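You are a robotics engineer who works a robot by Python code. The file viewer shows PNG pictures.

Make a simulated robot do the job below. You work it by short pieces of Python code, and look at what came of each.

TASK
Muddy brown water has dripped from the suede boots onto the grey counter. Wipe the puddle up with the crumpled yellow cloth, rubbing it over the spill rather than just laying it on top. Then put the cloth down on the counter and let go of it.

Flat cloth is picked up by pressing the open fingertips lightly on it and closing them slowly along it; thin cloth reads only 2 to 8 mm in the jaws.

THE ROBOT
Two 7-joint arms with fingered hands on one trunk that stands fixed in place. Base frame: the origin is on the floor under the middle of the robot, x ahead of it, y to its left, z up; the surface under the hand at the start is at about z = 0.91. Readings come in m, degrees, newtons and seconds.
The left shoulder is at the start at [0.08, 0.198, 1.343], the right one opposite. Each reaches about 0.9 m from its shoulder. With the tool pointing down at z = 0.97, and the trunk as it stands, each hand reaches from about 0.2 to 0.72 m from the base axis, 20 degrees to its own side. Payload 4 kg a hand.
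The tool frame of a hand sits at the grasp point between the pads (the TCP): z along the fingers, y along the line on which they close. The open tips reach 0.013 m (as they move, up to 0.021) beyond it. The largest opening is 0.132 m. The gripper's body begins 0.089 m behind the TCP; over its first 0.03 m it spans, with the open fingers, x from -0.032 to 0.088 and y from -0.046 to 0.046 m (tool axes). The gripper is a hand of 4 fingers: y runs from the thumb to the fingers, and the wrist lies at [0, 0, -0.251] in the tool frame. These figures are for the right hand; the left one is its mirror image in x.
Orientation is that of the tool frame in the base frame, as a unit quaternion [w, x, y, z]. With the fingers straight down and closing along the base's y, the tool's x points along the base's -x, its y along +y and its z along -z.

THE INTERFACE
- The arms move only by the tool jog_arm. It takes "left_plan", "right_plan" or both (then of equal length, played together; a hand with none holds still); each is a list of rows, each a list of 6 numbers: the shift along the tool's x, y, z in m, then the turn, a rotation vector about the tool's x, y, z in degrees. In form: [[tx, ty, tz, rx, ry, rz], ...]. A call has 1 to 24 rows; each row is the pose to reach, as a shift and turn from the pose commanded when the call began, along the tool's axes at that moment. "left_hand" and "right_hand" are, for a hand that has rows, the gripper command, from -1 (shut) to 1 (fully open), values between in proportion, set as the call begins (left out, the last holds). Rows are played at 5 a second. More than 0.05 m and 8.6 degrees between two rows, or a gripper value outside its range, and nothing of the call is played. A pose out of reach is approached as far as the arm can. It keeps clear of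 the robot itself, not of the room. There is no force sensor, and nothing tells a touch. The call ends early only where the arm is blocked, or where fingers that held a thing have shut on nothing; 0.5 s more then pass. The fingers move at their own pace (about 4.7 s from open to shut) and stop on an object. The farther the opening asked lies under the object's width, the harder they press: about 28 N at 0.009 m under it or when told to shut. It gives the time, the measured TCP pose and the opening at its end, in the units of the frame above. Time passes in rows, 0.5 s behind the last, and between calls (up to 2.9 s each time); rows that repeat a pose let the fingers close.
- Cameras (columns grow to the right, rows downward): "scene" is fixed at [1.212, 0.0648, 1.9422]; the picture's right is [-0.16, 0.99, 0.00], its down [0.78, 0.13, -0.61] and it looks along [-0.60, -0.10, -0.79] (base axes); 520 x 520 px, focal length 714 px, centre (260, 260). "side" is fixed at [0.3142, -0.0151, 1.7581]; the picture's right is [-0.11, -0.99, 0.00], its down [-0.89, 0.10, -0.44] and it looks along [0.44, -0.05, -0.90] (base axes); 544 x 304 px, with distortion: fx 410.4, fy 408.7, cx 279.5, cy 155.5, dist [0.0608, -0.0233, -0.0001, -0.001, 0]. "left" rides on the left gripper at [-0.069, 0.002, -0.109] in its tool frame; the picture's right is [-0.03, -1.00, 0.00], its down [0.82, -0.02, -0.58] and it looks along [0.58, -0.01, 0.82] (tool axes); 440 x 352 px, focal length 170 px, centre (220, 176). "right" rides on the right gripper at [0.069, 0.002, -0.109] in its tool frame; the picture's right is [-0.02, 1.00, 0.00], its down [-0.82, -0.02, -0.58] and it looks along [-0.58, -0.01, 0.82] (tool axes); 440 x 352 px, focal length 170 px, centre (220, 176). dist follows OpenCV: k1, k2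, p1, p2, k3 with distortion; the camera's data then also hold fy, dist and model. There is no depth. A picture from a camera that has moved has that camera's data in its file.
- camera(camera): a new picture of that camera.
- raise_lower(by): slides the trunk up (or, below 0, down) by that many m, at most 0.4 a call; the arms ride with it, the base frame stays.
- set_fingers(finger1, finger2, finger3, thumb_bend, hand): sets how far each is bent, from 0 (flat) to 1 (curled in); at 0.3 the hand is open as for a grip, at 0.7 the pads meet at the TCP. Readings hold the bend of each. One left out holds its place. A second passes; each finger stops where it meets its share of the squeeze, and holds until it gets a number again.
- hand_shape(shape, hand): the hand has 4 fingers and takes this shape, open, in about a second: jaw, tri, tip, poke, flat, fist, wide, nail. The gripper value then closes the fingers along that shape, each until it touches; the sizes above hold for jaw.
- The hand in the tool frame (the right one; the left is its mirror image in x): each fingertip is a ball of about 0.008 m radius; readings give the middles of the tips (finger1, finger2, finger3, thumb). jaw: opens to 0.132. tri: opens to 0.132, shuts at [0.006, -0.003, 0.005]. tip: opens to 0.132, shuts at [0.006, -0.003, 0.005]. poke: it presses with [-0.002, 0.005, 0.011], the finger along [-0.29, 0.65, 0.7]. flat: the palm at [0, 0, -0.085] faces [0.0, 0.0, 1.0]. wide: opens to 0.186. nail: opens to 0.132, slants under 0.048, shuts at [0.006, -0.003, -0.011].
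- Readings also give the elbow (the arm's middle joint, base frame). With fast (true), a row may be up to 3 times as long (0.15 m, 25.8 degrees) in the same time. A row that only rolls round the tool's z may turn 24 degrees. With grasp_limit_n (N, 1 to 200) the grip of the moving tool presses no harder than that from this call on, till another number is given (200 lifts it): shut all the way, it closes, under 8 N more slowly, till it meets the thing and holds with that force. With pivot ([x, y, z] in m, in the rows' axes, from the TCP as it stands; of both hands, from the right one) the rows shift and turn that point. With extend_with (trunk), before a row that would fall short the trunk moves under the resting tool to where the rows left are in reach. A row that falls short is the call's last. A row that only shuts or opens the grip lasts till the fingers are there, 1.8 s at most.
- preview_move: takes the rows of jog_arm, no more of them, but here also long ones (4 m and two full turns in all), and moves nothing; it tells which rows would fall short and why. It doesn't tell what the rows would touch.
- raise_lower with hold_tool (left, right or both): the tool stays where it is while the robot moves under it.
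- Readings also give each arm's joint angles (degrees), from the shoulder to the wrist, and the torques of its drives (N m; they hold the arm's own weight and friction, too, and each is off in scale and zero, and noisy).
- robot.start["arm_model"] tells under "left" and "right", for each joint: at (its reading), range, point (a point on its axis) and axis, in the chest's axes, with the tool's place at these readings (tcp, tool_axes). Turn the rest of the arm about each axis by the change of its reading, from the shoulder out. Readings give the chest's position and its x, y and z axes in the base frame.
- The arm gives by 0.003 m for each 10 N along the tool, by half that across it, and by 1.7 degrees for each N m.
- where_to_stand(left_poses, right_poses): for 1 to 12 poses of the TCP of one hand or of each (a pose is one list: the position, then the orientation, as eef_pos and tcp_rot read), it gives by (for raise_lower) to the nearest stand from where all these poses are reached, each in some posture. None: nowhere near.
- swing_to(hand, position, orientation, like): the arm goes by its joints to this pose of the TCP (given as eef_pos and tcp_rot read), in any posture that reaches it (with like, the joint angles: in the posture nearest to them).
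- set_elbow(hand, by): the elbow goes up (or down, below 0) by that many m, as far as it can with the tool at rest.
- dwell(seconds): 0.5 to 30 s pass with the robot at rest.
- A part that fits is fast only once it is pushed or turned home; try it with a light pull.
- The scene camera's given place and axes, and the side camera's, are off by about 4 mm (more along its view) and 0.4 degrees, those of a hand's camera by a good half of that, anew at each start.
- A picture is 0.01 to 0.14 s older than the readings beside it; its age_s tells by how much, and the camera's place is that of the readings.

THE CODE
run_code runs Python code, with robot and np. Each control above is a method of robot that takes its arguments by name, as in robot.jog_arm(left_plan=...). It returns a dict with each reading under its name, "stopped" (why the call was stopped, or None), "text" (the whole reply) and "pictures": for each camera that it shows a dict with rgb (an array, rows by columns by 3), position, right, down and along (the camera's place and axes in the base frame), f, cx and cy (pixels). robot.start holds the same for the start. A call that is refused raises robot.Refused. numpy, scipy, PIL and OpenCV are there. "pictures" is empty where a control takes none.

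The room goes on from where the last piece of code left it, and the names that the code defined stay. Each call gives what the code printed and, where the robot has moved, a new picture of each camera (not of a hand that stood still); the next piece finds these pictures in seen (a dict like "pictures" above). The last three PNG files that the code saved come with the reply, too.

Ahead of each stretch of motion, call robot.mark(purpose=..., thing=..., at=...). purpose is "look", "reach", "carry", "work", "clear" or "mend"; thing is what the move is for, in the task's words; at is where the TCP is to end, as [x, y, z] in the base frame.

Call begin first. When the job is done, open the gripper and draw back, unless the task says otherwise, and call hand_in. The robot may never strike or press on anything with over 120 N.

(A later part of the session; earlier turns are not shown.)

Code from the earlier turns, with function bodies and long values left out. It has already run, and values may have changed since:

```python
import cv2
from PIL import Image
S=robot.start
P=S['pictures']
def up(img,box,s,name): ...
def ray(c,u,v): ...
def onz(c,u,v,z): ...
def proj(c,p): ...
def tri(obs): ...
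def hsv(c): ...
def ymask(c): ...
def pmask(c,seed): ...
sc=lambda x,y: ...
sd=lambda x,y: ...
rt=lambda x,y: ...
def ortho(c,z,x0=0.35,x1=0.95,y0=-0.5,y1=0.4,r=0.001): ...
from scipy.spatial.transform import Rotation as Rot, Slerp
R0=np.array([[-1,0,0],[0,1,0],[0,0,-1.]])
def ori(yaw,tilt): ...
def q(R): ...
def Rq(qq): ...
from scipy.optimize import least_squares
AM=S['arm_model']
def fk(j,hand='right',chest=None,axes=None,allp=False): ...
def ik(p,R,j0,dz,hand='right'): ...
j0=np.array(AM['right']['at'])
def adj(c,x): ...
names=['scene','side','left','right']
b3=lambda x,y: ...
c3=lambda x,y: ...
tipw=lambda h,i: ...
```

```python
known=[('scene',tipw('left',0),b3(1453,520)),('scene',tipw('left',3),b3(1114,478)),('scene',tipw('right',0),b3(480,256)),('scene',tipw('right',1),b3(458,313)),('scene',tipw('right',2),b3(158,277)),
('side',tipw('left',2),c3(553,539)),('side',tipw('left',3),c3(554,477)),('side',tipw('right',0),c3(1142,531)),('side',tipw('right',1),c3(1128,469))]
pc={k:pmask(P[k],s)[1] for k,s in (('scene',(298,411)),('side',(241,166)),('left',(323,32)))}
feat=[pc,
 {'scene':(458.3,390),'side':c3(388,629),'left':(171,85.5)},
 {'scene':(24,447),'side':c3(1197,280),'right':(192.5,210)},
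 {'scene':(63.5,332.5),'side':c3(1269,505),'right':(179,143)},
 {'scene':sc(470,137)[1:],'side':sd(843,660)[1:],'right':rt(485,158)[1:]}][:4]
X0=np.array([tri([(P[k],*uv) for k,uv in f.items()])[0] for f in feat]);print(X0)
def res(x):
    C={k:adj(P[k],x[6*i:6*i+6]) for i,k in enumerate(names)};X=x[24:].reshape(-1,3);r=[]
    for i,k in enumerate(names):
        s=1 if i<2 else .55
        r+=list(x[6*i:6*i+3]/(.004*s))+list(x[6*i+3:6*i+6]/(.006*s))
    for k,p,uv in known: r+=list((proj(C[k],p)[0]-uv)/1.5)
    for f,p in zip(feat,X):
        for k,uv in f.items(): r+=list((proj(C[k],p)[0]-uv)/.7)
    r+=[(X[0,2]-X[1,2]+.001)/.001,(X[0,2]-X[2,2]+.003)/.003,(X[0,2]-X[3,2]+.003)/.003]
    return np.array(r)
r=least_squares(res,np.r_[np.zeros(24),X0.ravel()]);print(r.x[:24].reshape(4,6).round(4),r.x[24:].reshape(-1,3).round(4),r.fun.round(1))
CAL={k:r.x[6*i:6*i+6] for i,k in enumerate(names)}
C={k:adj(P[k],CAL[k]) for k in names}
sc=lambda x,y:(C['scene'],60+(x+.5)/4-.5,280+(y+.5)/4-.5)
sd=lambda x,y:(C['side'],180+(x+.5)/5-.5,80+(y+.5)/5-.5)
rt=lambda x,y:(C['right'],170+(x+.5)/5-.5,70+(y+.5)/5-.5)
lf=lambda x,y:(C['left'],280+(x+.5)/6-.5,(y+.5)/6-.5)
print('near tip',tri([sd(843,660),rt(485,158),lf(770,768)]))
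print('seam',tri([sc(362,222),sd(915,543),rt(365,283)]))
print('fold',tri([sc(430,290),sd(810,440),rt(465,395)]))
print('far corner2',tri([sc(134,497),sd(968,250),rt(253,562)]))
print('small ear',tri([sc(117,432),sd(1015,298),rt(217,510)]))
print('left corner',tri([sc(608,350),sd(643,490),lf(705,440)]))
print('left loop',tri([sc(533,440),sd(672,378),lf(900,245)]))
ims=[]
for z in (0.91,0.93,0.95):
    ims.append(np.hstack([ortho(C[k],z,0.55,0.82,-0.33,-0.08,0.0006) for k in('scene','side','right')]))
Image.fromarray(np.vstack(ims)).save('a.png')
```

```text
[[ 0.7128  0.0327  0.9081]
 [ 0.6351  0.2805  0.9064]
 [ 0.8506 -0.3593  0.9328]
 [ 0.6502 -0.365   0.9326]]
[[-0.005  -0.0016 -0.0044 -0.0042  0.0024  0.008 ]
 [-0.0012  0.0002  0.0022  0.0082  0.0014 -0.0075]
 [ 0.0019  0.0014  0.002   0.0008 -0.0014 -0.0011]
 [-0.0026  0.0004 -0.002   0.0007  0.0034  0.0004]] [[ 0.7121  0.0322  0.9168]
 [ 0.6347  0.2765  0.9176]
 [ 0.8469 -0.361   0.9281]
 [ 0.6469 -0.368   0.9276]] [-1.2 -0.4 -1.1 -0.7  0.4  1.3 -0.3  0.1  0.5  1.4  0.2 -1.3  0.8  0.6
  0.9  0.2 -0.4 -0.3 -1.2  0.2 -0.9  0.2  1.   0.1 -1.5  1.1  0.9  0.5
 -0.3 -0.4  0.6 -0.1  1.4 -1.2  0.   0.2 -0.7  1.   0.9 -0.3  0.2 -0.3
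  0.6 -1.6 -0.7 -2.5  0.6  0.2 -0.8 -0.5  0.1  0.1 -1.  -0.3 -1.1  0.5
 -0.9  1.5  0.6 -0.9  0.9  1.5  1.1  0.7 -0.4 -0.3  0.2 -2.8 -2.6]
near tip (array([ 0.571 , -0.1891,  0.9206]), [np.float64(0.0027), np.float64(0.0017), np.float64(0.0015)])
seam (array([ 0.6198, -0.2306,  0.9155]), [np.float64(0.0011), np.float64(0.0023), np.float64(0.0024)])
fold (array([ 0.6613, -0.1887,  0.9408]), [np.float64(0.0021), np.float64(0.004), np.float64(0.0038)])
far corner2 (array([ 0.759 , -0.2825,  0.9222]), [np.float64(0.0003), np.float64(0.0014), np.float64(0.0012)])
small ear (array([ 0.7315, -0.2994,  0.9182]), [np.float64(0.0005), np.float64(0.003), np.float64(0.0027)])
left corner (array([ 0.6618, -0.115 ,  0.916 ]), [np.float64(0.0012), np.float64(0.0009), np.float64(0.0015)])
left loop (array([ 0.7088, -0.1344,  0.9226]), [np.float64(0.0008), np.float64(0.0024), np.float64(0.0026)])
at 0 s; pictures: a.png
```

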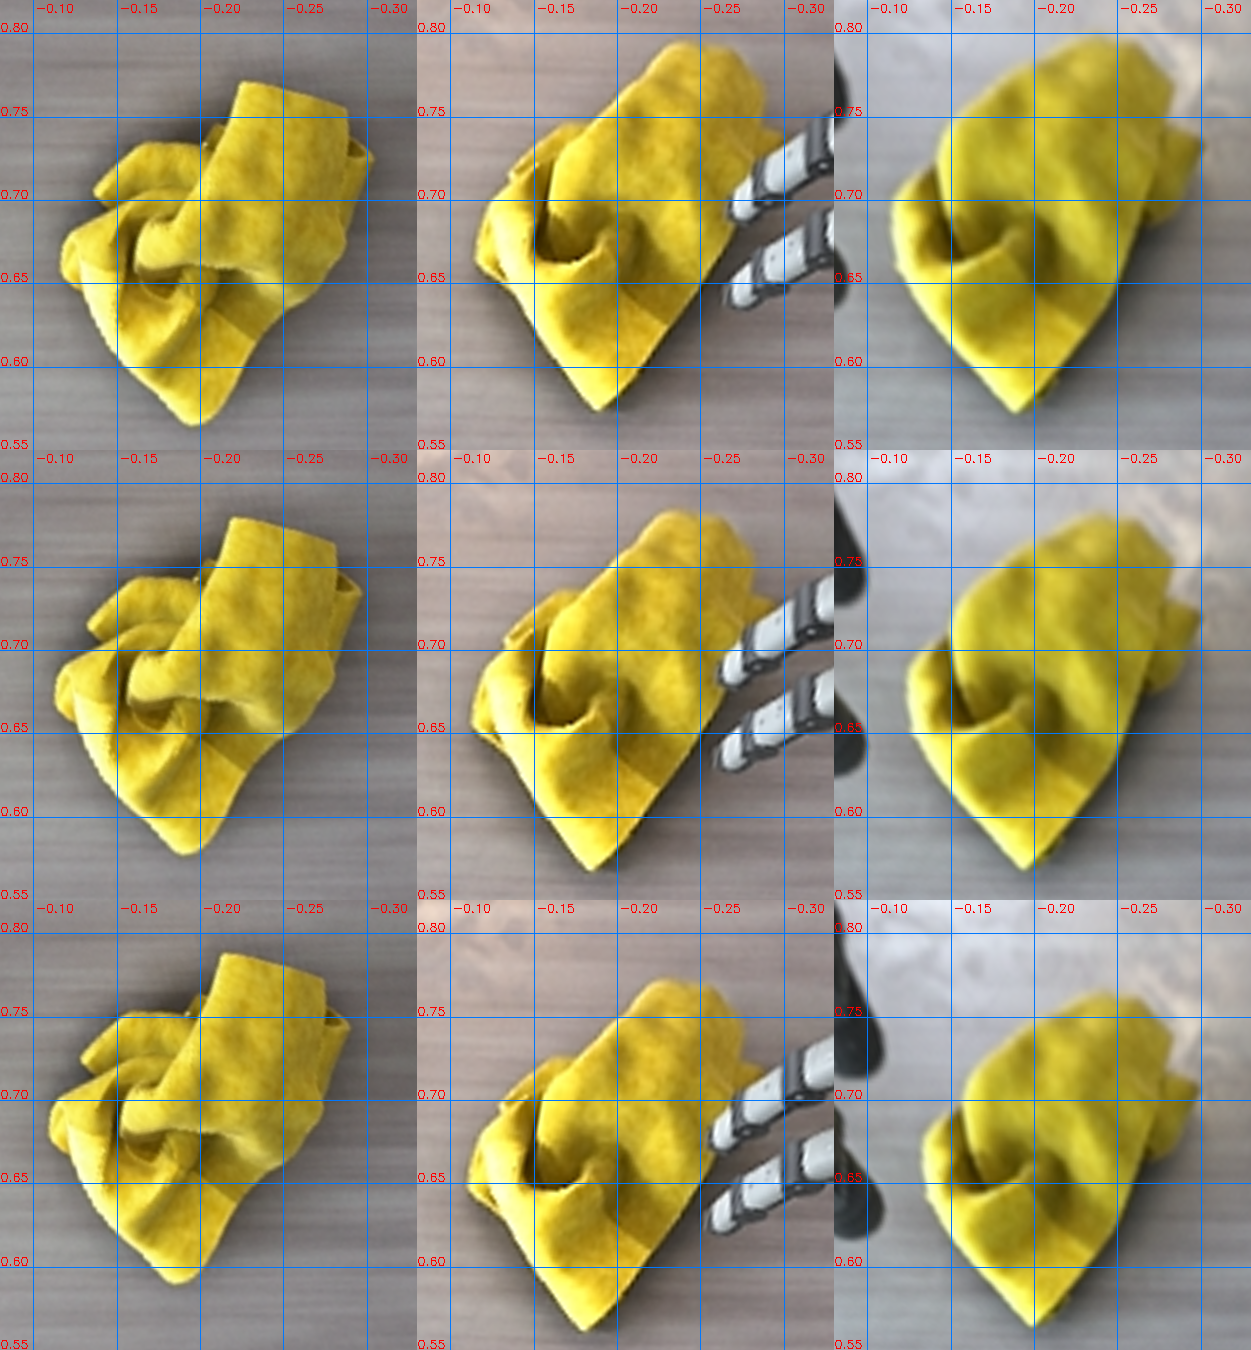

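```python
res0=res
r=least_squares(lambda x:res0(x)[:-2],r.x);print(r.x[:24].reshape(4,6).round(4),r.x[24:].reshape(-1,3).round(4),r.fun.round(1))
print('sd z',np.sqrt(np.diag(np.linalg.inv(r.jac.T@r.jac)))[24:27])
CAL={k:r.x[6*i:6*i+6].copy() for i,k in enumerate(names)}
C={k:adj(P[k],CAL[k]) for k in names}
print('near tip',tri([sd(843,660),rt(485,158),lf(770,768)]))
print('seam',tri([sc(362,222),sd(915,543),rt(365,283)]))
print('fold',tri([sc(430,290),sd(810,440),rt(465,395)]))
print('far corner2',tri([sc(134,497),sd(968,250),rt(253,562)]))
print('small ear',tri([sc(117,432),sd(1015,298),rt(217,510)]))
print('left corner',tri([sc(608,350),sd(643,490),lf(705,440)]))
print('left loop',tri([sc(533,440),sd(672,378),lf(900,245)]))
def warp(c,img,z,x0=0.55,x1=0.82,y0=-0.33,y1=-0.08,r=0.001):
    X,Y=np.meshgrid(np.arange(x1,x0,-r),np.arange(y1,y0,-r),indexing='ij')
    uv=proj(c,np.c_[X.ravel(),Y.ravel(),np.full(X.size,z)]).astype(np.float32)
    return cv2.remap(img,uv[:,0].reshape(X.shape),uv[:,1].reshape(X.shape),cv2.INTER_CUBIC)
g={k:np.log(C[k]['rgb'][...,:2].mean(2).astype(np.float32)+10) for k in names}
zz=np.arange(0.905,1.0,0.002);cost=[]
B=lambda a,s:cv2.GaussianBlur(a,(0,0),s)
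for z in zz:
    w={k:B(warp(C[k],g[k],z),1.2) for k in('scene','side','right')}
    w={k:v-B(v,6) for k,v in w.items()};w={k:v/np.sqrt(B(v*v,5)+1e-4) for k,v in w.items()}
    n=lambda a,b:B(w[a]*w[b],7)/np.sqrt(B(w[a]**2,7)*B(w[b]**2,7)+1e-9)
    cost.append(n('scene','side')+n('side','right')+n('scene','right'))
cost=np.array(cost);Z=zz[cost.argmax(0)];Q=cost.max(0)
print('     ',' '.join('%4d'%(-8-i) for i in range(25)))
for i in range(0,270,10): print('%.2f '%(0.82-i/1000),' '.join(('%4d'%((Z[i,j]-.91)*1000) if Q[i,j]>1.2 else '   .') for j in range(0,250,10)))
ims=[]
for z in (0.955,0.965,0.975):
    ims.append(np.hstack([ortho(C[k],z,0.55,0.82,-0.33,-0.08,0.0006) for k in('scene','side','right')]))
Image.fromarray(np.vstack(ims)).save('a.png')
cur_p=np.array(S['right_eef_pos']);cur_R=Rq(S['right_tcp_rot'])
def row(p,R,p0=None,Rr=None):
    p0=cur_p if p0 is None else p0;Rr=cur_R if Rr is None else Rr
    return [float(v) for v in np.r_[Rr.T@(np.array(p)-p0),Rot.from_matrix(Rr.T@R).as_rotvec(degrees=True)]]
for dz in (0,0.1,0.15):
  for t in (15,20,25):
    rows=[row([0.69,-0.21,0.93+dz],ori(-35,t)),row([0.70,-0.05,0.95+dz],ori(10,t)),row([0.71,0.03,0.93+dz],ori(15,t)),row([0.71,0.08,0.93+dz],ori(15,t)),row([0.75,0.03,0.93+dz],ori(15,t))]
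    print(dz,t,robot.preview_move(right_plan=rows)['text'])
```

```text
[[-0.0045 -0.0031 -0.0043 -0.0071  0.002   0.0013]
 [-0.0019  0.0013  0.0029  0.0016  0.0018  0.0017]
 [ 0.0008  0.0017 -0.0003  0.0014 -0.0006 -0.0016]
 [ 0.      0.0006  0.      0.0004  0.0001  0.001 ]] [[ 0.7111  0.0306  0.9084]
 [ 0.633   0.2777  0.9094]
 [ 0.8471 -0.3594  0.9372]
 [ 0.6481 -0.366   0.9372]] [-1.1 -0.8 -1.1 -1.2  0.3  0.2 -0.5  0.3  0.7  0.3  0.3  0.3  0.4  0.8
 -0.2  0.4 -0.2 -0.5  0.   0.3  0.   0.1  0.   0.3 -1.4  0.   0.9 -0.
 -0.6  0.1  0.4  0.3  1.1 -0.3 -0.2 -0.7 -0.8  0.2  0.5  0.3 -0.1  0.3
  0.2  0.2  0.3 -0.6 -0.1  0.4 -0.5 -0.4 -0.2  0.5 -0.4 -0.7 -0.6 -0.1
 -0.3  0.3  0.7  0.   0.6  0.2  0.5 -0.3 -0.4 -0.   0. ]
sd z [0.00133827 0.00123202 0.00259892]
near tip (array([ 0.5723, -0.1892,  0.9203]), [np.float64(0.0004), np.float64(0.0025), np.float64(0.0022)])
seam (array([ 0.6211, -0.2309,  0.9203]), [np.float64(0.0016), np.float64(0.0008), np.float64(0.0022)])
fold (array([ 0.6624, -0.1891,  0.945 ]), [np.float64(0.0023), np.float64(0.0025), np.float64(0.0031)])
far corner2 (array([ 0.7597, -0.2822,  0.9278]), [np.float64(0.0003), np.float64(0.0007), np.float64(0.0005)])
small ear (array([ 0.7323, -0.2989,  0.9241]), [np.float64(0.0004), np.float64(0.0021), np.float64(0.0019)])
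left corner (array([ 0.6611, -0.1158,  0.9144]), [np.float64(0.0019), np.float64(0.0009), np.float64(0.0019)])
left loop (array([ 0.7083, -0.1351,  0.9212]), [np.float64(0.0018), np.float64(0.0041), np.float64(0.0044)])
        -8   -9  -10  -11  -12  -13  -14  -15  -16  -17  -18  -19  -20  -21  -22  -23  -24  -25  -26  -27  -28  -29  -30  -31  -32
0.82     .   -3    .    3   -1   -3   35   -1   -3   -3   -1   -1   -1   71   73   73    .    .   73   73    .   -1   -1   -1   -3
0.81     .    .    .    3    1   -1   -1   -1   -1   -1   -1   -1   -1   -1   -1    .    .    .    .    .    .   -1   -1   -1   -3
0.80     .    .    .    .    .   -1   -1   -1   -1   -1   -1   -1   -1   -1    .    .   -5   83    .    .   67   -1   -1   -3   -3
0.79     .    .    .    .   13   -1   -1   79   -1   -1    .    .    .    .   55   57   57   83   65   67   67    .   -1   -3   -3
0.78     .    .    .   -1   -1   -1   -1   -1   -1   -1   23   27    .    .    .   29    .    .    .    .    .   23    .    .   -1
0.77     .    .   -1   -1   -1   -1   -1   -1   37   -1   35    .    .    .    .   31    .    .   39    .    .    .    .   79    .
0.76     .    .   -1   -1   -1   -1    .    .    .    .    .    .    .    .   43   43   43   43   41    .    .    .    .    .   81
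0.75    35    .   -1   -1   -1   -1   51    .    .    .    .    .    .   47   45   47   47   45   41    .    .    .    .    .   83
0.74    35   -1   -1   -1   -1    .    .    .    .    .    .   53   51   53   51   51   53   51   39    .    .    .    .   85   83
0.73    -1   -1   -1   -1   -1   13   15   15    .   57   55   55   55   57   57   57   57   53   47    .    .    .    .    .   85
0.72    -1   -1   -1   19   19    .    .   15    .   57   57   57   57   57   59   59   57   53   47    .    .    .    .    .    .
0.71    -1   -1   -1   19   21    .    .    .    .   57   57   57   57   59   59   59   57   53   49    .    .    .    .    .    .
0.70     1   -1   15   17   21   25   33   35   39   57   57   55   55   57   59   59   55   55   51    .    .    .    .    .   -1
0.69    -1   -1   15   15   17   23   31   33   35    .    .   47   51    .   61   57   55   51   43   43    .    .    .    .    .
0.68    15   -1   15   13   11   17   31   31   31    .    .    .   37   11   17   49   47   41   39   41    .    .    .    .    .
0.67     .   -1   -1    5    5    7   35   33   21   27   29   29   33   31   21   19   41   37   37   35   29    .    .    .   53
0.66     .    .   -1    5    5    7   35   35   79   83   29   27   27   21   19   19   23   31   33   33   29   27    .   75   75
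0.65    77    .    .    9    9    9   15   41   71   39   37    .   19   17   15   15   17   21   27    .   53   21   -1   -1   -1
0.64    -1   -1   -1   -1   13   19   21   43   41   41   39   17   15   13   13   15   15   17   21    .   53   53   -1   -1   -1
0.63    -1   -1   -1   -1   17   21   23   25   41   41   39   17   15   13   13   13   13   13   15    .    .   -1   -1   -1   -1
0.62    -1   -1   -1   -1   -1   17   23   21   25   29   23   19   17   13   13   13   11   11   11   -1   -1   -1   -1   -1   -1
0.61    -1   -1   -1   -1   -1   -1   21   21   19   25   23   21   19   17   15   13   11    1   -1   -1   -1   -1   -1   -1   -1
0.60    -1   -1   -1   -1   -1   -1    1   19   17   17   23   21   21   19   17   15    .   -1   -1   -1   -1   -1   -1   -1   -1
0.59    -1   -1   -1   -1   -1   -1   -1   15   15   13   11   21   21   19   17   13    1   -1   -1   -1   -1   -1   -1   -1   -1
0.58    -1   -1   -1   -1   -1   -1   -1    1   11   11    9   17   19   19   17   13    1   -1   -1   -1   -1   -1   -1   -1   -1
0.57    -1   -1   -1   -1   -1   -1   -1   -1   -1   65    9   15   17   19   25   25   -1   -1   -1   -1   -1   -1   -1   -1   -1
0.56    -1   -1   -1   -1   57   -1   -1   -1   -1   -1    3   31   31   25   25   -1   -1   -1   -1   -1   -1   -1   -1   -1   -1
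0 15 right hand would fall short: row 5 (row 5: the arm is stretched; short by 0.054 m and 0.0 degrees; the last pose is in reach with the trunk moved by -0.1 m; with extend_with the robot looks for a place from which the rows are in reach)
right fingertips at the last pose, as now bent (base frame): [[0.715, 0.097, 0.922], [0.748, 0.106, 0.931], [0.787, -0.037, 0.931], [0.753, -0.046, 0.922]]
0 20 every row is in reach
right fingertips at the last pose, as now bent (base frame): [[0.716, 0.097, 0.921], [0.748, 0.106, 0.933], [0.787, -0.037, 0.933], [0.754, -0.046, 0.921]]
0 25 every row is in reach
right fingertips at the last pose, as now bent (base frame): [[0.717, 0.097, 0.919], [0.748, 0.106, 0.935], [0.786, -0.037, 0.935], [0.755, -0.046, 0.919]]
0.1 15 every row is in reach
right fingertips at the last pose, as now bent (base frame): [[0.715, 0.097, 1.022], [0.748, 0.106, 1.031], [0.786, -0.037, 1.031], [0.753, -0.046, 1.022]]
0.1 20 every row is in reach
right fingertips at the last pose, as now bent (base frame): [[0.715, 0.097, 1.021], [0.748, 0.106, 1.033], [0.786, -0.037, 1.033], [0.754, -0.046, 1.021]]
0.1 25 every row is in reach
right fingertips at the last pose, as now bent (base frame): [[0.716, 0.097, 1.019], [0.748, 0.106, 1.035], [0.786, -0.037, 1.035], [0.755, -0.046, 1.019]]
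0.15 15 every row is in reach
right fingertips at the last pose, as now bent (base frame): [[0.714, 0.097, 1.072], [0.748, 0.106, 1.081], [0.786, -0.037, 1.081], [0.753, -0.046, 1.072]]
0.15 20 every row is in reach
right fingertips at the last pose, as now bent (base frame): [[0.715, 0.097, 1.071], [0.748, 0.106, 1.083], [0.786, -0.037, 1.083], [0.754, -0.046, 1.071]]
0.15 25 every row is in reach
right fingertips at the last pose, as now bent (base frame): [[0.716, 0.097, 1.069], [0.748, 0.106, 1.085], [0.786, -0.037, 1.085], [0.755, -0.046, 1.069]]
at 0 s; pictures: scene, side, a.png
```

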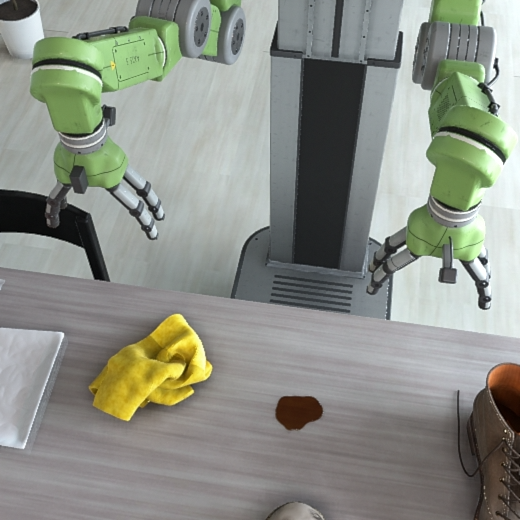

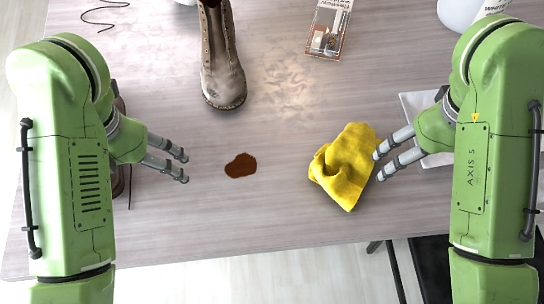

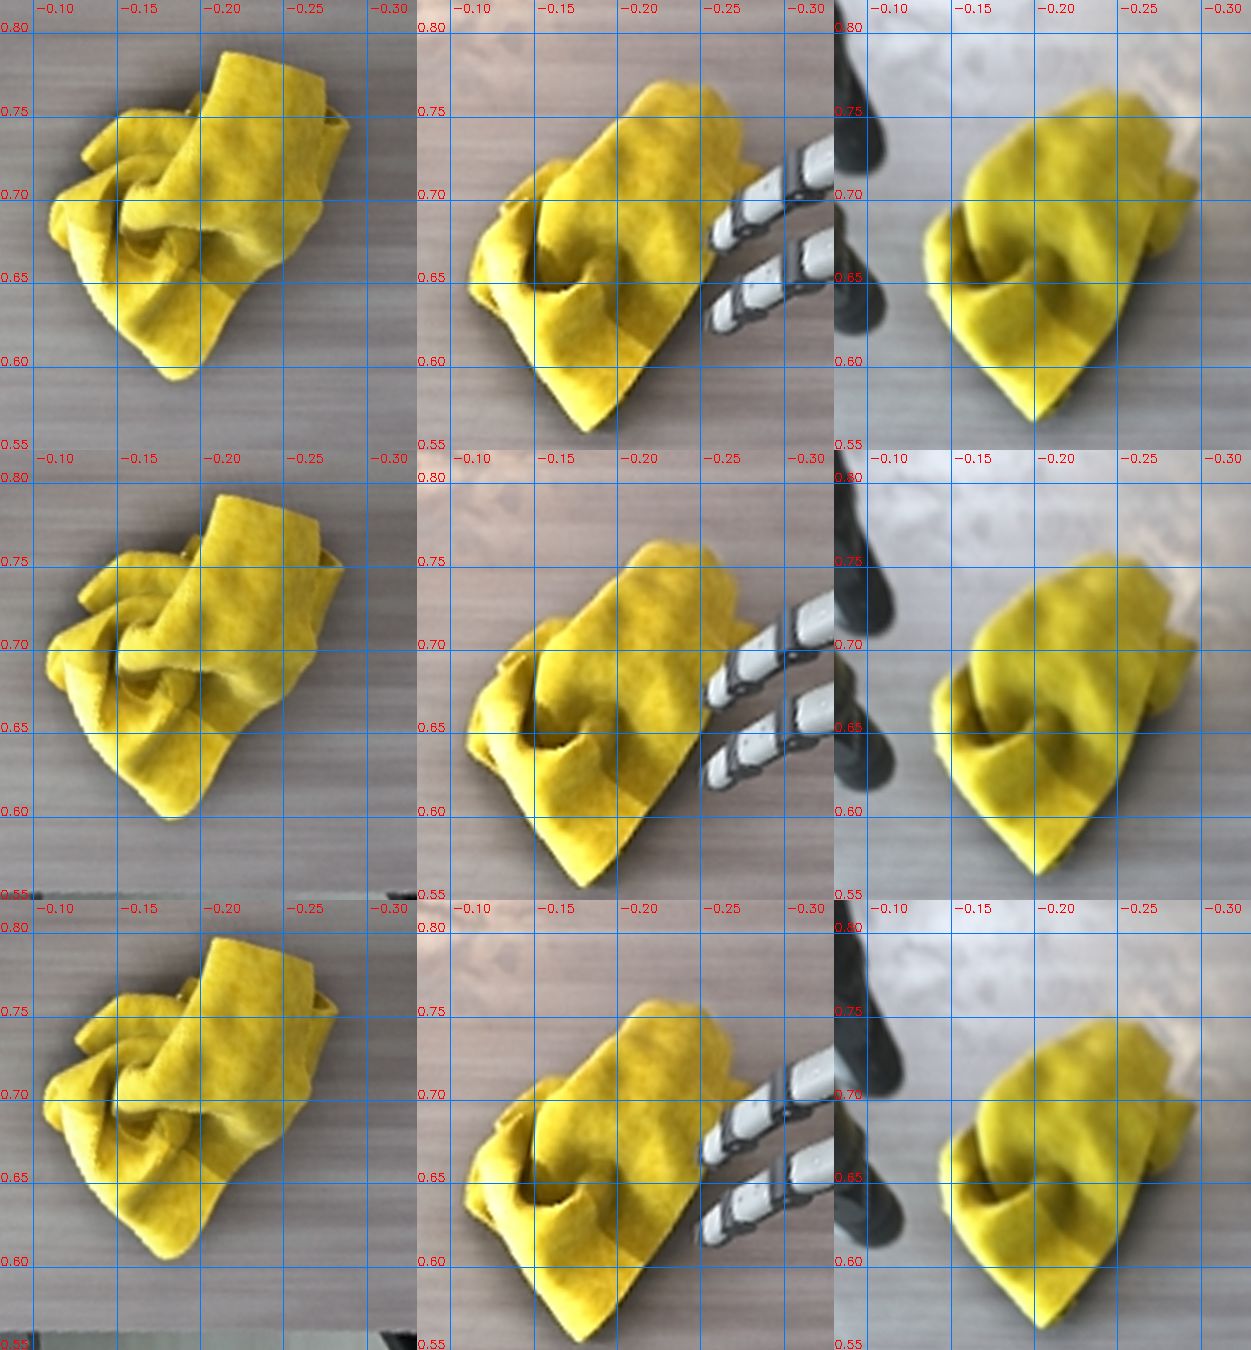

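```python
print('boot collar',tri([(C['scene'],505,363),(C['left'],85,73)]))
for dz in (0,-0.03,-0.08):
  for t in (15,18,20):
    j=j0;out=[]
    for p,yw in (([0.683,-0.197,0.935],-33),([0.70,0.03,0.935],20),([0.70,0.09,0.935],20),([0.725,0.08,0.935],20)):
        j,e=ik(np.array(p),ori(yw,t),j,dz);out.append((j.round(0).tolist(),float(round(e,1))))
    print(dz,t,out)
w=np.array([0.71,0.09,0.935])-0.251*ori(20,20)[:,2];print('wrist',w,'to left tip',np.linalg.norm(w-tipw('left',3)))
Lp=np.array(S['left_eef_pos']);LR=Rq(S['left_tcp_rot'])
Rg=ori(-33,20);pg=np.array([0.683,-0.198,0.937]);pre=pg-0.085*Rg[:,2]
print(pre,robot.preview_move(right_plan=[row(pre,Rg)],left_plan=[row([0.59,0.285,1.15],LR,Lp,LR)])['text'])
```

```text
boot collar (array([0.6642, 0.313 , 1.0655]), [np.float64(0.0047), np.float64(0.0047)])
0 15 [([-4.0, 25.0, 46.0, 27.0, 138.0, 104.0, 94.0], 0.0), ([-20.0, 45.0, 28.0, 19.0, 153.0, 91.0, 63.0], 0.0), ([-25.0, 61.0, 9.0, 16.0, 154.0, 84.0, 71.0], 0.0), ([-24.0, 75.0, -12.0, 19.0, 157.0, 78.0, 72.0], 8.6)]
0 18 [([-5.0, 22.0, 49.0, 29.0, 137.0, 102.0, 96.0], 0.0), ([-20.0, 39.0, 34.0, 21.0, 154.0, 89.0, 64.0], 0.0), ([-25.0, 51.0, 20.0, 17.0, 154.0, 84.0, 72.0], 0.0), ([-24.0, 71.0, -6.0, 17.0, 157.0, 76.0, 73.0], 0.0)]
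0 20 [([-5.0, 19.0, 50.0, 30.0, 137.0, 100.0, 97.0], 0.0), ([-20.0, 35.0, 37.0, 23.0, 154.0, 88.0, 64.0], 0.0), ([-26.0, 46.0, 25.0, 19.0, 154.0, 83.0, 72.0], 0.0), ([-24.0, 60.0, 10.0, 16.0, 157.0, 77.0, 72.0], 0.0)]
-0.03 15 [([-4.0, 25.0, 49.0, 28.0, 136.0, 109.0, 91.0], 0.0), ([-20.0, 44.0, 32.0, 20.0, 151.0, 97.0, 61.0], 0.0), ([-25.0, 57.0, 17.0, 17.0, 152.0, 90.0, 69.0], 0.0), ([-24.0, 78.0, -12.0, 19.0, 155.0, 82.0, 70.0], 3.1)]
-0.03 18 [([-5.0, 22.0, 51.0, 30.0, 135.0, 107.0, 92.0], 0.0), ([-20.0, 38.0, 37.0, 22.0, 151.0, 95.0, 62.0], 0.0), ([-25.0, 49.0, 25.0, 19.0, 152.0, 90.0, 69.0], 0.0), ([-24.0, 63.0, 10.0, 16.0, 155.0, 83.0, 70.0], 0.0)]
-0.03 20 [([-5.0, 20.0, 52.0, 31.0, 134.0, 106.0, 93.0], 0.0), ([-20.0, 35.0, 40.0, 24.0, 152.0, 94.0, 62.0], 0.0), ([-26.0, 45.0, 29.0, 20.0, 152.0, 89.0, 70.0], 0.0), ([-24.0, 56.0, 18.0, 17.0, 155.0, 84.0, 70.0], 0.0)]
-0.08 15 [([-4.0, 27.0, 52.0, 29.0, 131.0, 118.0, 85.0], 0.0), ([-20.0, 44.0, 36.0, 21.0, 147.0, 105.0, 57.0], 0.0), ([-25.0, 56.0, 23.0, 18.0, 148.0, 100.0, 65.0], 0.0), ([-24.0, 71.0, 5.0, 16.0, 152.0, 92.0, 66.0], 0.0)]
-0.08 18 [([-5.0, 24.0, 54.0, 31.0, 130.0, 116.0, 87.0], 0.0), ([-20.0, 39.0, 41.0, 24.0, 148.0, 103.0, 58.0], 0.0), ([-25.0, 49.0, 30.0, 20.0, 148.0, 99.0, 65.0], 0.0), ([-24.0, 60.0, 19.0, 17.0, 151.0, 93.0, 66.0], 0.0)]
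-0.08 20 [([-5.0, 21.0, 56.0, 32.0, 130.0, 114.0, 88.0], 0.0), ([-20.0, 36.0, 43.0, 26.0, 148.0, 102.0, 58.0], 0.0), ([-26.0, 45.0, 34.0, 22.0, 148.0, 98.0, 66.0], 0.0), ([-24.0, 55.0, 24.0, 19.0, 151.0, 93.0, 66.0], 0.0)]
wrist [0.62933015 0.06063858 1.17086285] to left tip 0.062111825276639526
[ 0.65861841 -0.18216641  1.01687387] every row is in reach
left fingertips at the last pose, as now bent (base frame): [[0.606, 0.358, 1.147], [0.57, 0.358, 1.147], [0.57, 0.21, 1.147], [0.606, 0.21, 1.147]]
right fingertips at the last pose, as now bent (base frame): [[0.685, -0.112, 1.007], [0.714, -0.131, 1.02], [0.633, -0.255, 1.02], [0.605, -0.236, 1.007]]
at 0 s; pictures: scene, side
```

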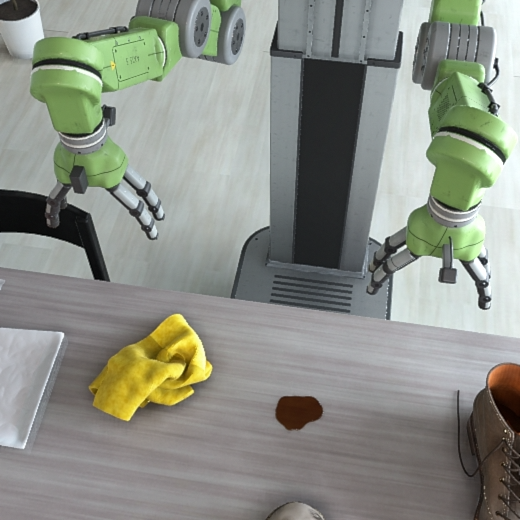

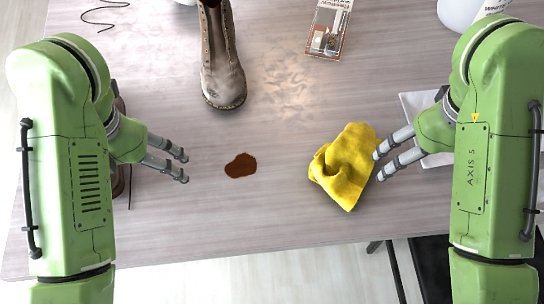

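```python
def ease(n): 
    t=np.arange(1,n+1)/n; return t*t*(3-2*t)
def seg(p0,Ra,p1,Rb,n):
    sl=Slerp([0,1],Rot.from_matrix([Ra,Rb]))
    return [(np.array(p0)+(np.array(p1)-p0)*s,sl(s).as_matrix()) for s in ease(n)]
def play(poses,**kw):
    global cur_p,cur_R,last
    last=robot.jog_arm(right_plan=[row(p,R) for p,R in poses],**kw)
    cur_p,cur_R=np.array(poses[-1][0]),poses[-1][1]
    print('stopped',last['stopped'],'t',last['t'],'aim',cur_p.round(4),'err',(np.array(last['right_eef_pos'])-cur_p).round(4),Rot.from_matrix(Rq(last['right_tcp_rot'])@cur_R.T).as_rotvec(degrees=True).round(2))
    for k in('right_grip_width','right_bend','right_fingertips','right_joint angles','right_joint torques','left_eef_pos','chest position'): print(k,last[k])
    return last
robot.mark(purpose='reach',thing='crumpled yellow cloth',at=pg.tolist())
n=9
play(seg(cur_p,cur_R,pre,Rg,n),left_plan=[row(p,R,Lp,LR) for p,R in seg(Lp,LR,[0.595,0.275,1.16],LR,n)]);
```

```text
stopped None t 3.0 aim [ 0.6586 -0.1822  1.0169] err [-0.0022 -0.0007  0.0013] [ 0.21 -0.24  0.01]
right_grip_width 0.1319
right_bend [0.3, 0.3, 0.3, 0.3]
right_fingertips [[0.0187, 0.0735, 0.005], [-0.0186, 0.0745, 0.0048], [-0.0181, -0.0739, 0.0047], [0.0177, -0.074, 0.005]]
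right_joint angles [-6.9, 14.9, 55.7, 45.3, 124.1, 123.9, 82.8]
right_joint torques [0.28, 15.6, 12.35, 5.59, -0.16, -0.29, -0.07]
left_eef_pos [0.5943, 0.2745, 1.1622]
chest position [0.004, 0.0008, 1.3396]
at 3 s; pictures: scene, right, left, side
```

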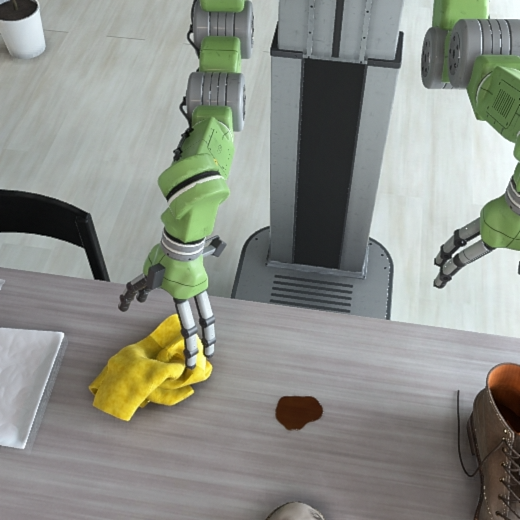

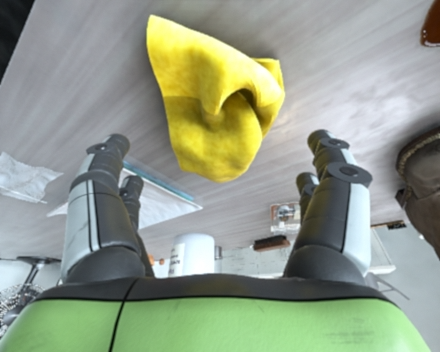

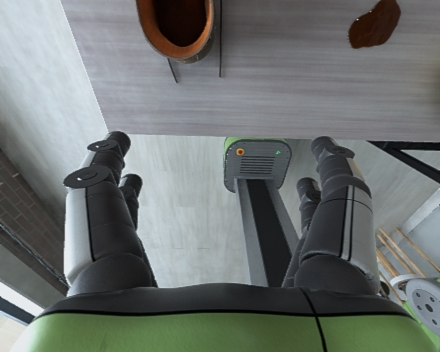

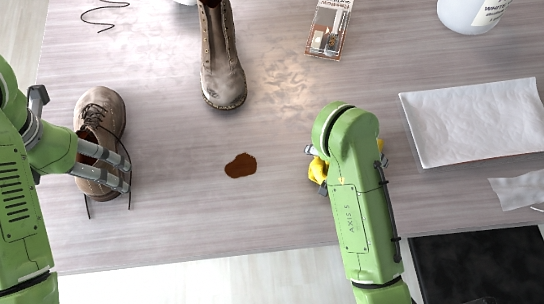

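```python
P1=dict(seen);C1={k:adj(P1[k],CAL[k]) for k in names}
def overlay(c,pts,s,cols):
    im=cv2.resize(np.ascontiguousarray(c['rgb']),None,fx=s,fy=s,interpolation=cv2.INTER_CUBIC)
    for p,col in zip(pts,cols):
        u,v=(proj(c,p)[0]+.5)*s;rr=0.008*c['f']/((p-c['position'])@c['along'])*s
        cv2.circle(im,(int(u),int(v)),int(rr),col,2)
    return im
tips=[pg+Rg@np.array([a,b,0.005]) for a in(.018,-.018) for b in(.074,-.074)]
tw=[pg+Rg@np.array([a,b,-0.013]) for a in(.018,-.018) for b in(.101,-.101)]
cols=[(255,0,0)]*4+[(0,0,255)]*4
Image.fromarray(overlay(C1['right'],tips+tw,3,cols)).save('a.png')
Image.fromarray(overlay(C['scene'],tips+tw,5,cols)[1450:2250,300:1300]).save('b.png')
Image.fromarray(overlay(C['side'],tips+tw,7,cols)[750:1600,1950:2900]).save('c.png')
```

```text
at 3 s; pictures: a.png, b.png, c.png
```

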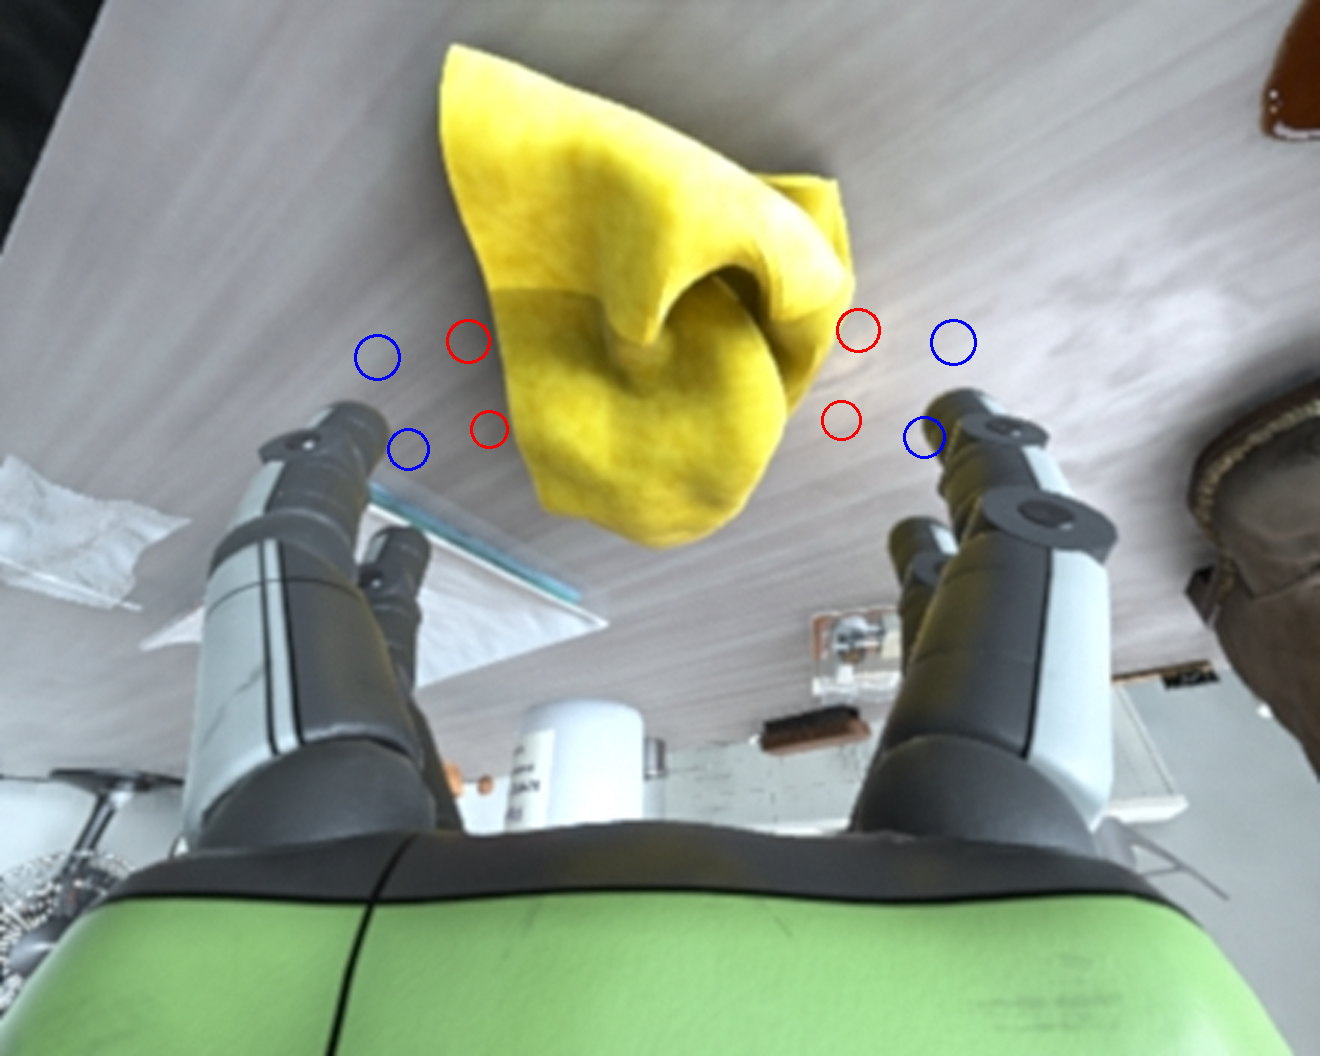

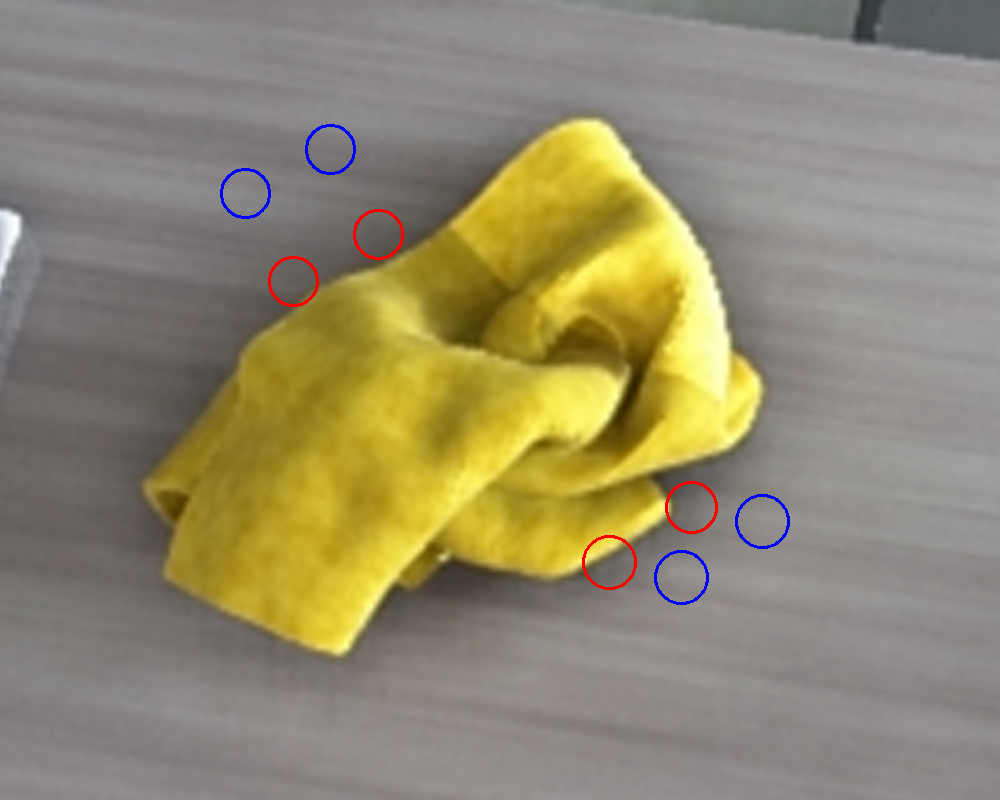

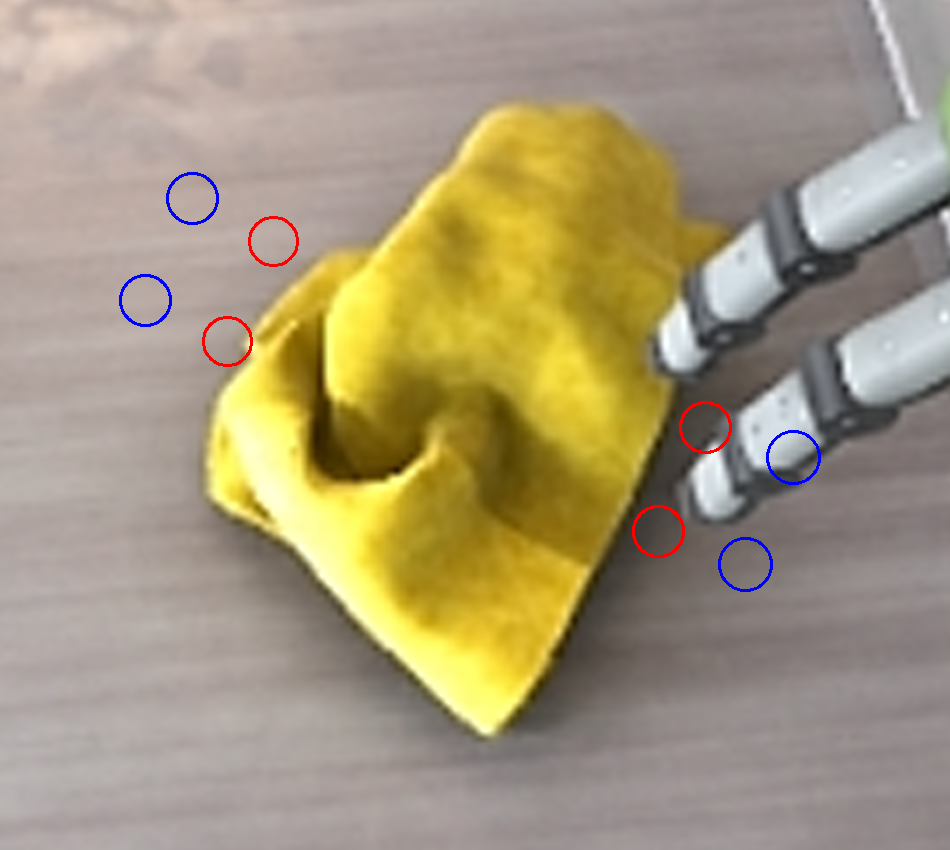

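```python
pg=np.array([0.684,-0.198,0.936])
robot.mark(purpose='reach',thing='crumpled yellow cloth',at=pg.tolist())
r_=play(seg(cur_p,cur_R,pg,Rg,7))
if r_['stopped'] is None:
    play([(pg,Rg)]*3,right_hand=-1)
```

```text
stopped None t 4.7 aim [ 0.684 -0.198  0.936] err [-0.0007  0.0008  0.0011] [ 0.15 -0.11 -0.12]
right_grip_width 0.1319
right_bend [0.3, 0.3, 0.3, 0.3]
right_fingertips [[0.0187, 0.0735, 0.005], [-0.0186, 0.0745, 0.0048], [-0.0181, -0.0739, 0.0047], [0.0177, -0.074, 0.005]]
right_joint angles [-4.9, 21.0, 40.0, 43.6, 133.8, 107.2, 92.4]
right_joint torques [0.5, 15.73, 12.94, 6.53, -0.11, -0.38, -0.04]
left_eef_pos [0.5946, 0.2747, 1.1619]
chest position [0.0044, 0.0008, 1.3396]
stopped None t 10.5 aim [ 0.684 -0.198  0.936] err [-0.0016 -0.0008  0.0012] [ 0.32 -0.28  0.03]
right_grip_width 0.0057
right_bend [0.68, 0.69, 0.68, 0.68]
right_fingertips [[0.0176, 0.0116, 0.0052], [-0.019, 0.0112, 0.0048], [-0.0179, -0.0109, 0.006], [0.018, -0.0114, 0.0044]]
right_joint angles [-4.8, 20.8, 40.2, 43.8, 133.9, 107.2, 92.3]
right_joint torques [0.53, 15.23, 12.46, 6.96, -0.15, -0.33, -0.04]
left_eef_pos [0.5945, 0.2748, 1.162]
chest position [0.0042, 0.0009, 1.3396]
at 11 s; pictures: scene, right, side
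```

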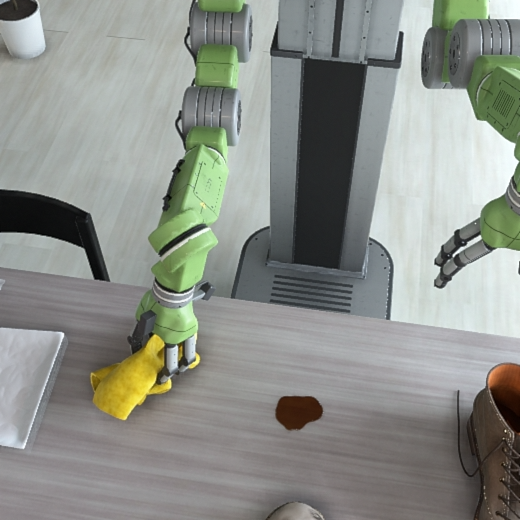

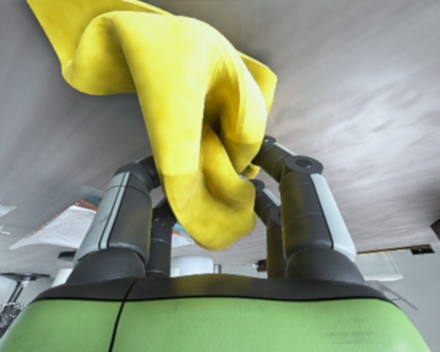

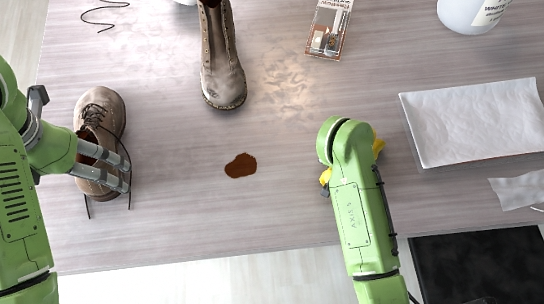

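```python
P2=dict(seen)
up(seen['scene']['rgb'],(60,260,360,460),4,'a.png')
up(seen['right']['rgb'],(0,0,440,352),3,'b.png')
```

```text
at 11 s; pictures: a.png, b.png
```

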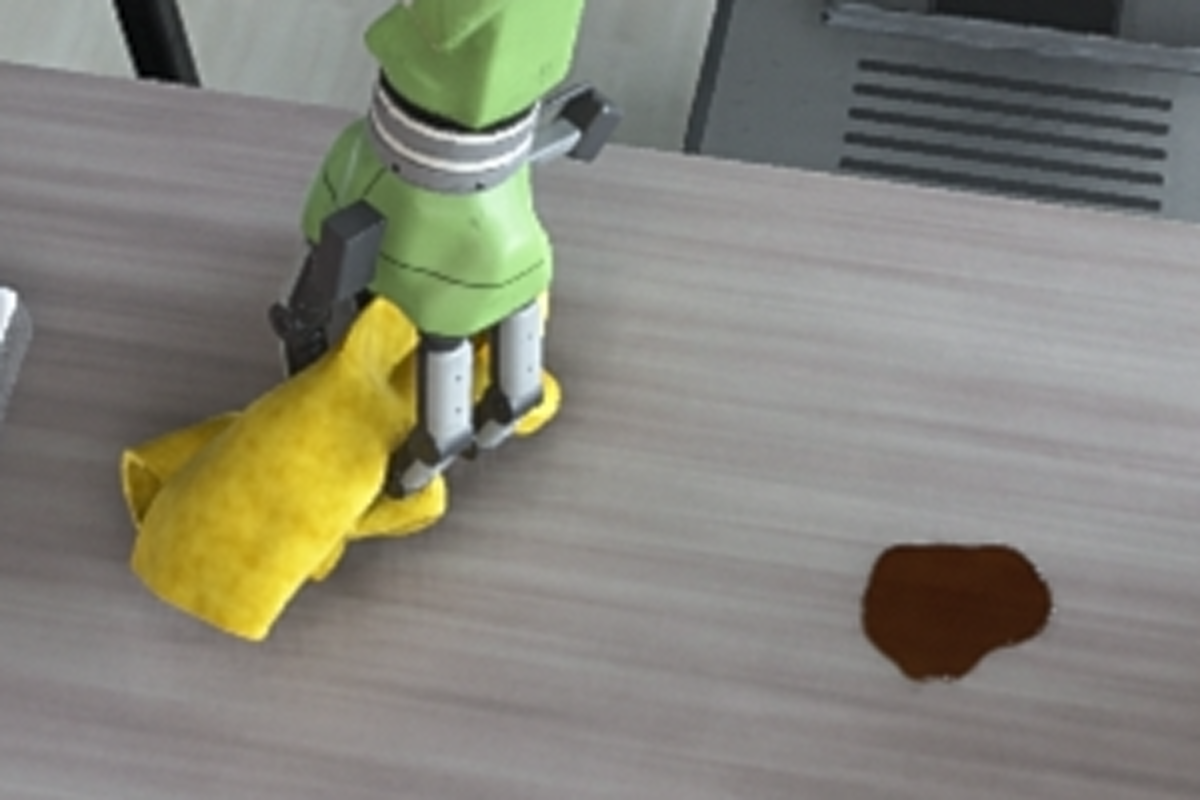

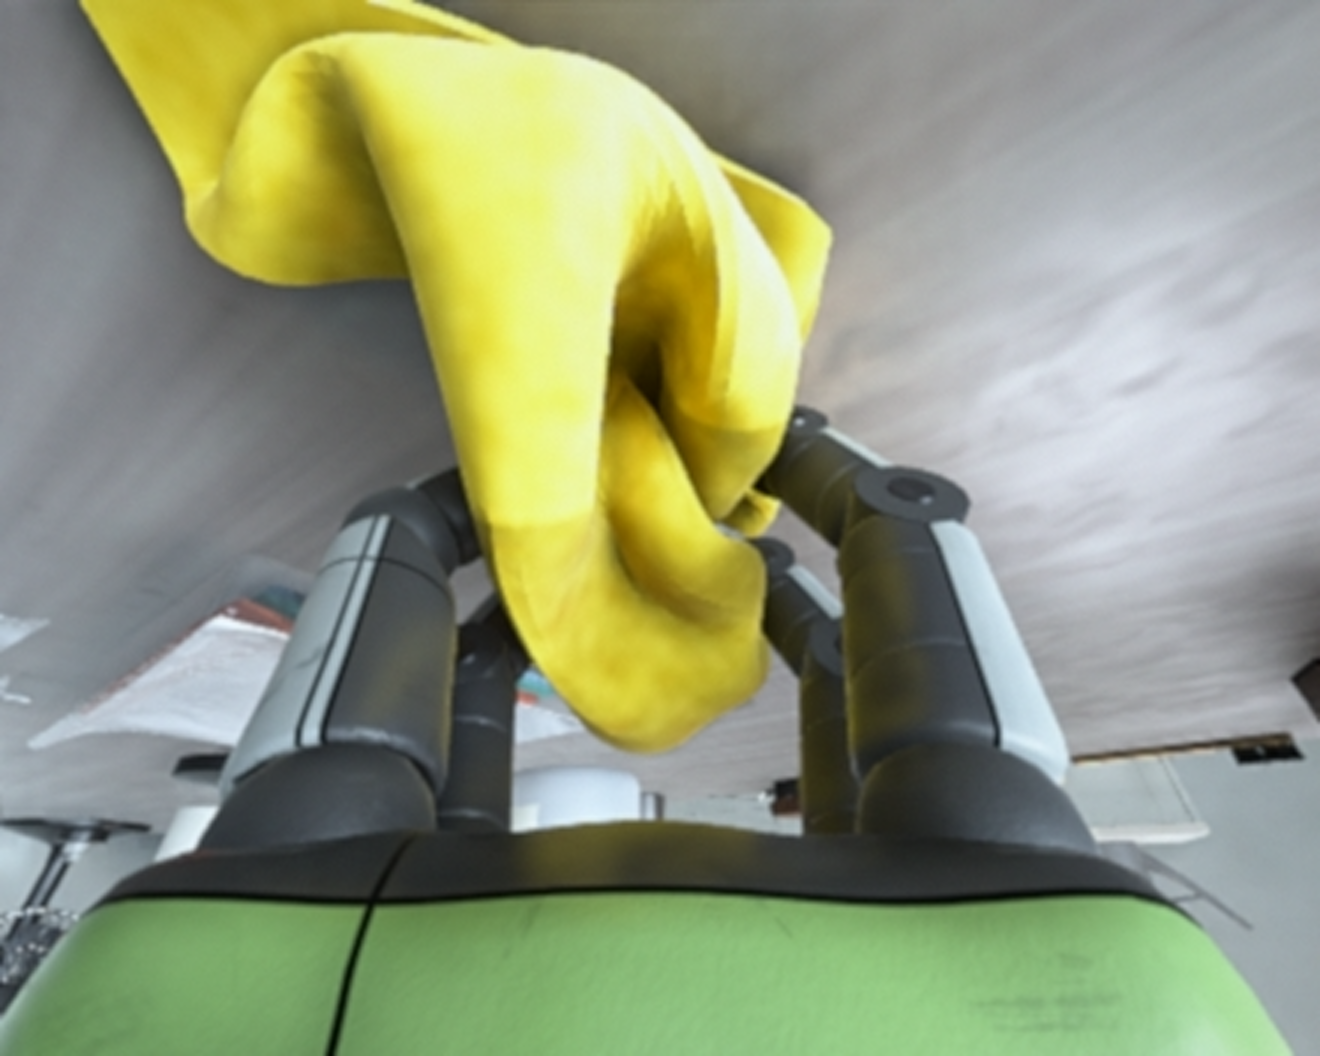

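```python
Rw=ori(15,20)
pa=np.array([0.70,-0.035,0.985])
def bez(cp,Ra,Rb,n,rs=0.0):
    cp=np.array(cp);sl=Slerp([0,1],Rot.from_matrix([Ra,Rb]));out=[]
    for s in ease(n):
        a=cp.copy()
        while len(a)>1: a=a[:-1]*(1-s)+a[1:]*s
        out.append((a[0],sl(np.clip((s-rs)/(1-rs),0,1)).as_matrix()))
    return out
path=bez([pg,pg+[0,0,0.08],pa+[0,-0.07,0.02],pa],Rg,Rw,14,0.12)
print(robot.preview_move(right_plan=[row(p,R) for p,R in path])['text'])
robot.mark(purpose='carry',thing='crumpled yellow cloth',at=pa.tolist())
play(path);
```

```text
every row is in reach
right fingertips at the last pose, as now bent (base frame): [[0.681, -0.028, 0.975], [0.714, -0.02, 0.988], [0.72, -0.041, 0.987], [0.687, -0.05, 0.975]]
stopped None t 14.3 aim [ 0.7   -0.035  0.985] err [-0.0013 -0.001   0.0007] [-0.1  -0.    0.16]
right_grip_width 0.0062
right_bend [0.68, 0.68, 0.69, 0.68]
right_fingertips [[0.0176, 0.0116, 0.0052], [-0.0181, 0.0105, 0.0058], [-0.0177, -0.0101, 0.0056], [0.0198, -0.0094, 0.0041]]
right_joint angles [-14.6, 28.0, 40.8, 39.3, 146.3, 106.4, 55.7]
right_joint torques [0.45, 17.71, 12.82, 6.78, 0.15, -0.3, -0.28]
left_eef_pos [0.5939, 0.275, 1.1611]
chest position [0.0043, 0.0012, 1.3396]
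at 14 s; pictures: scene, right, side
```

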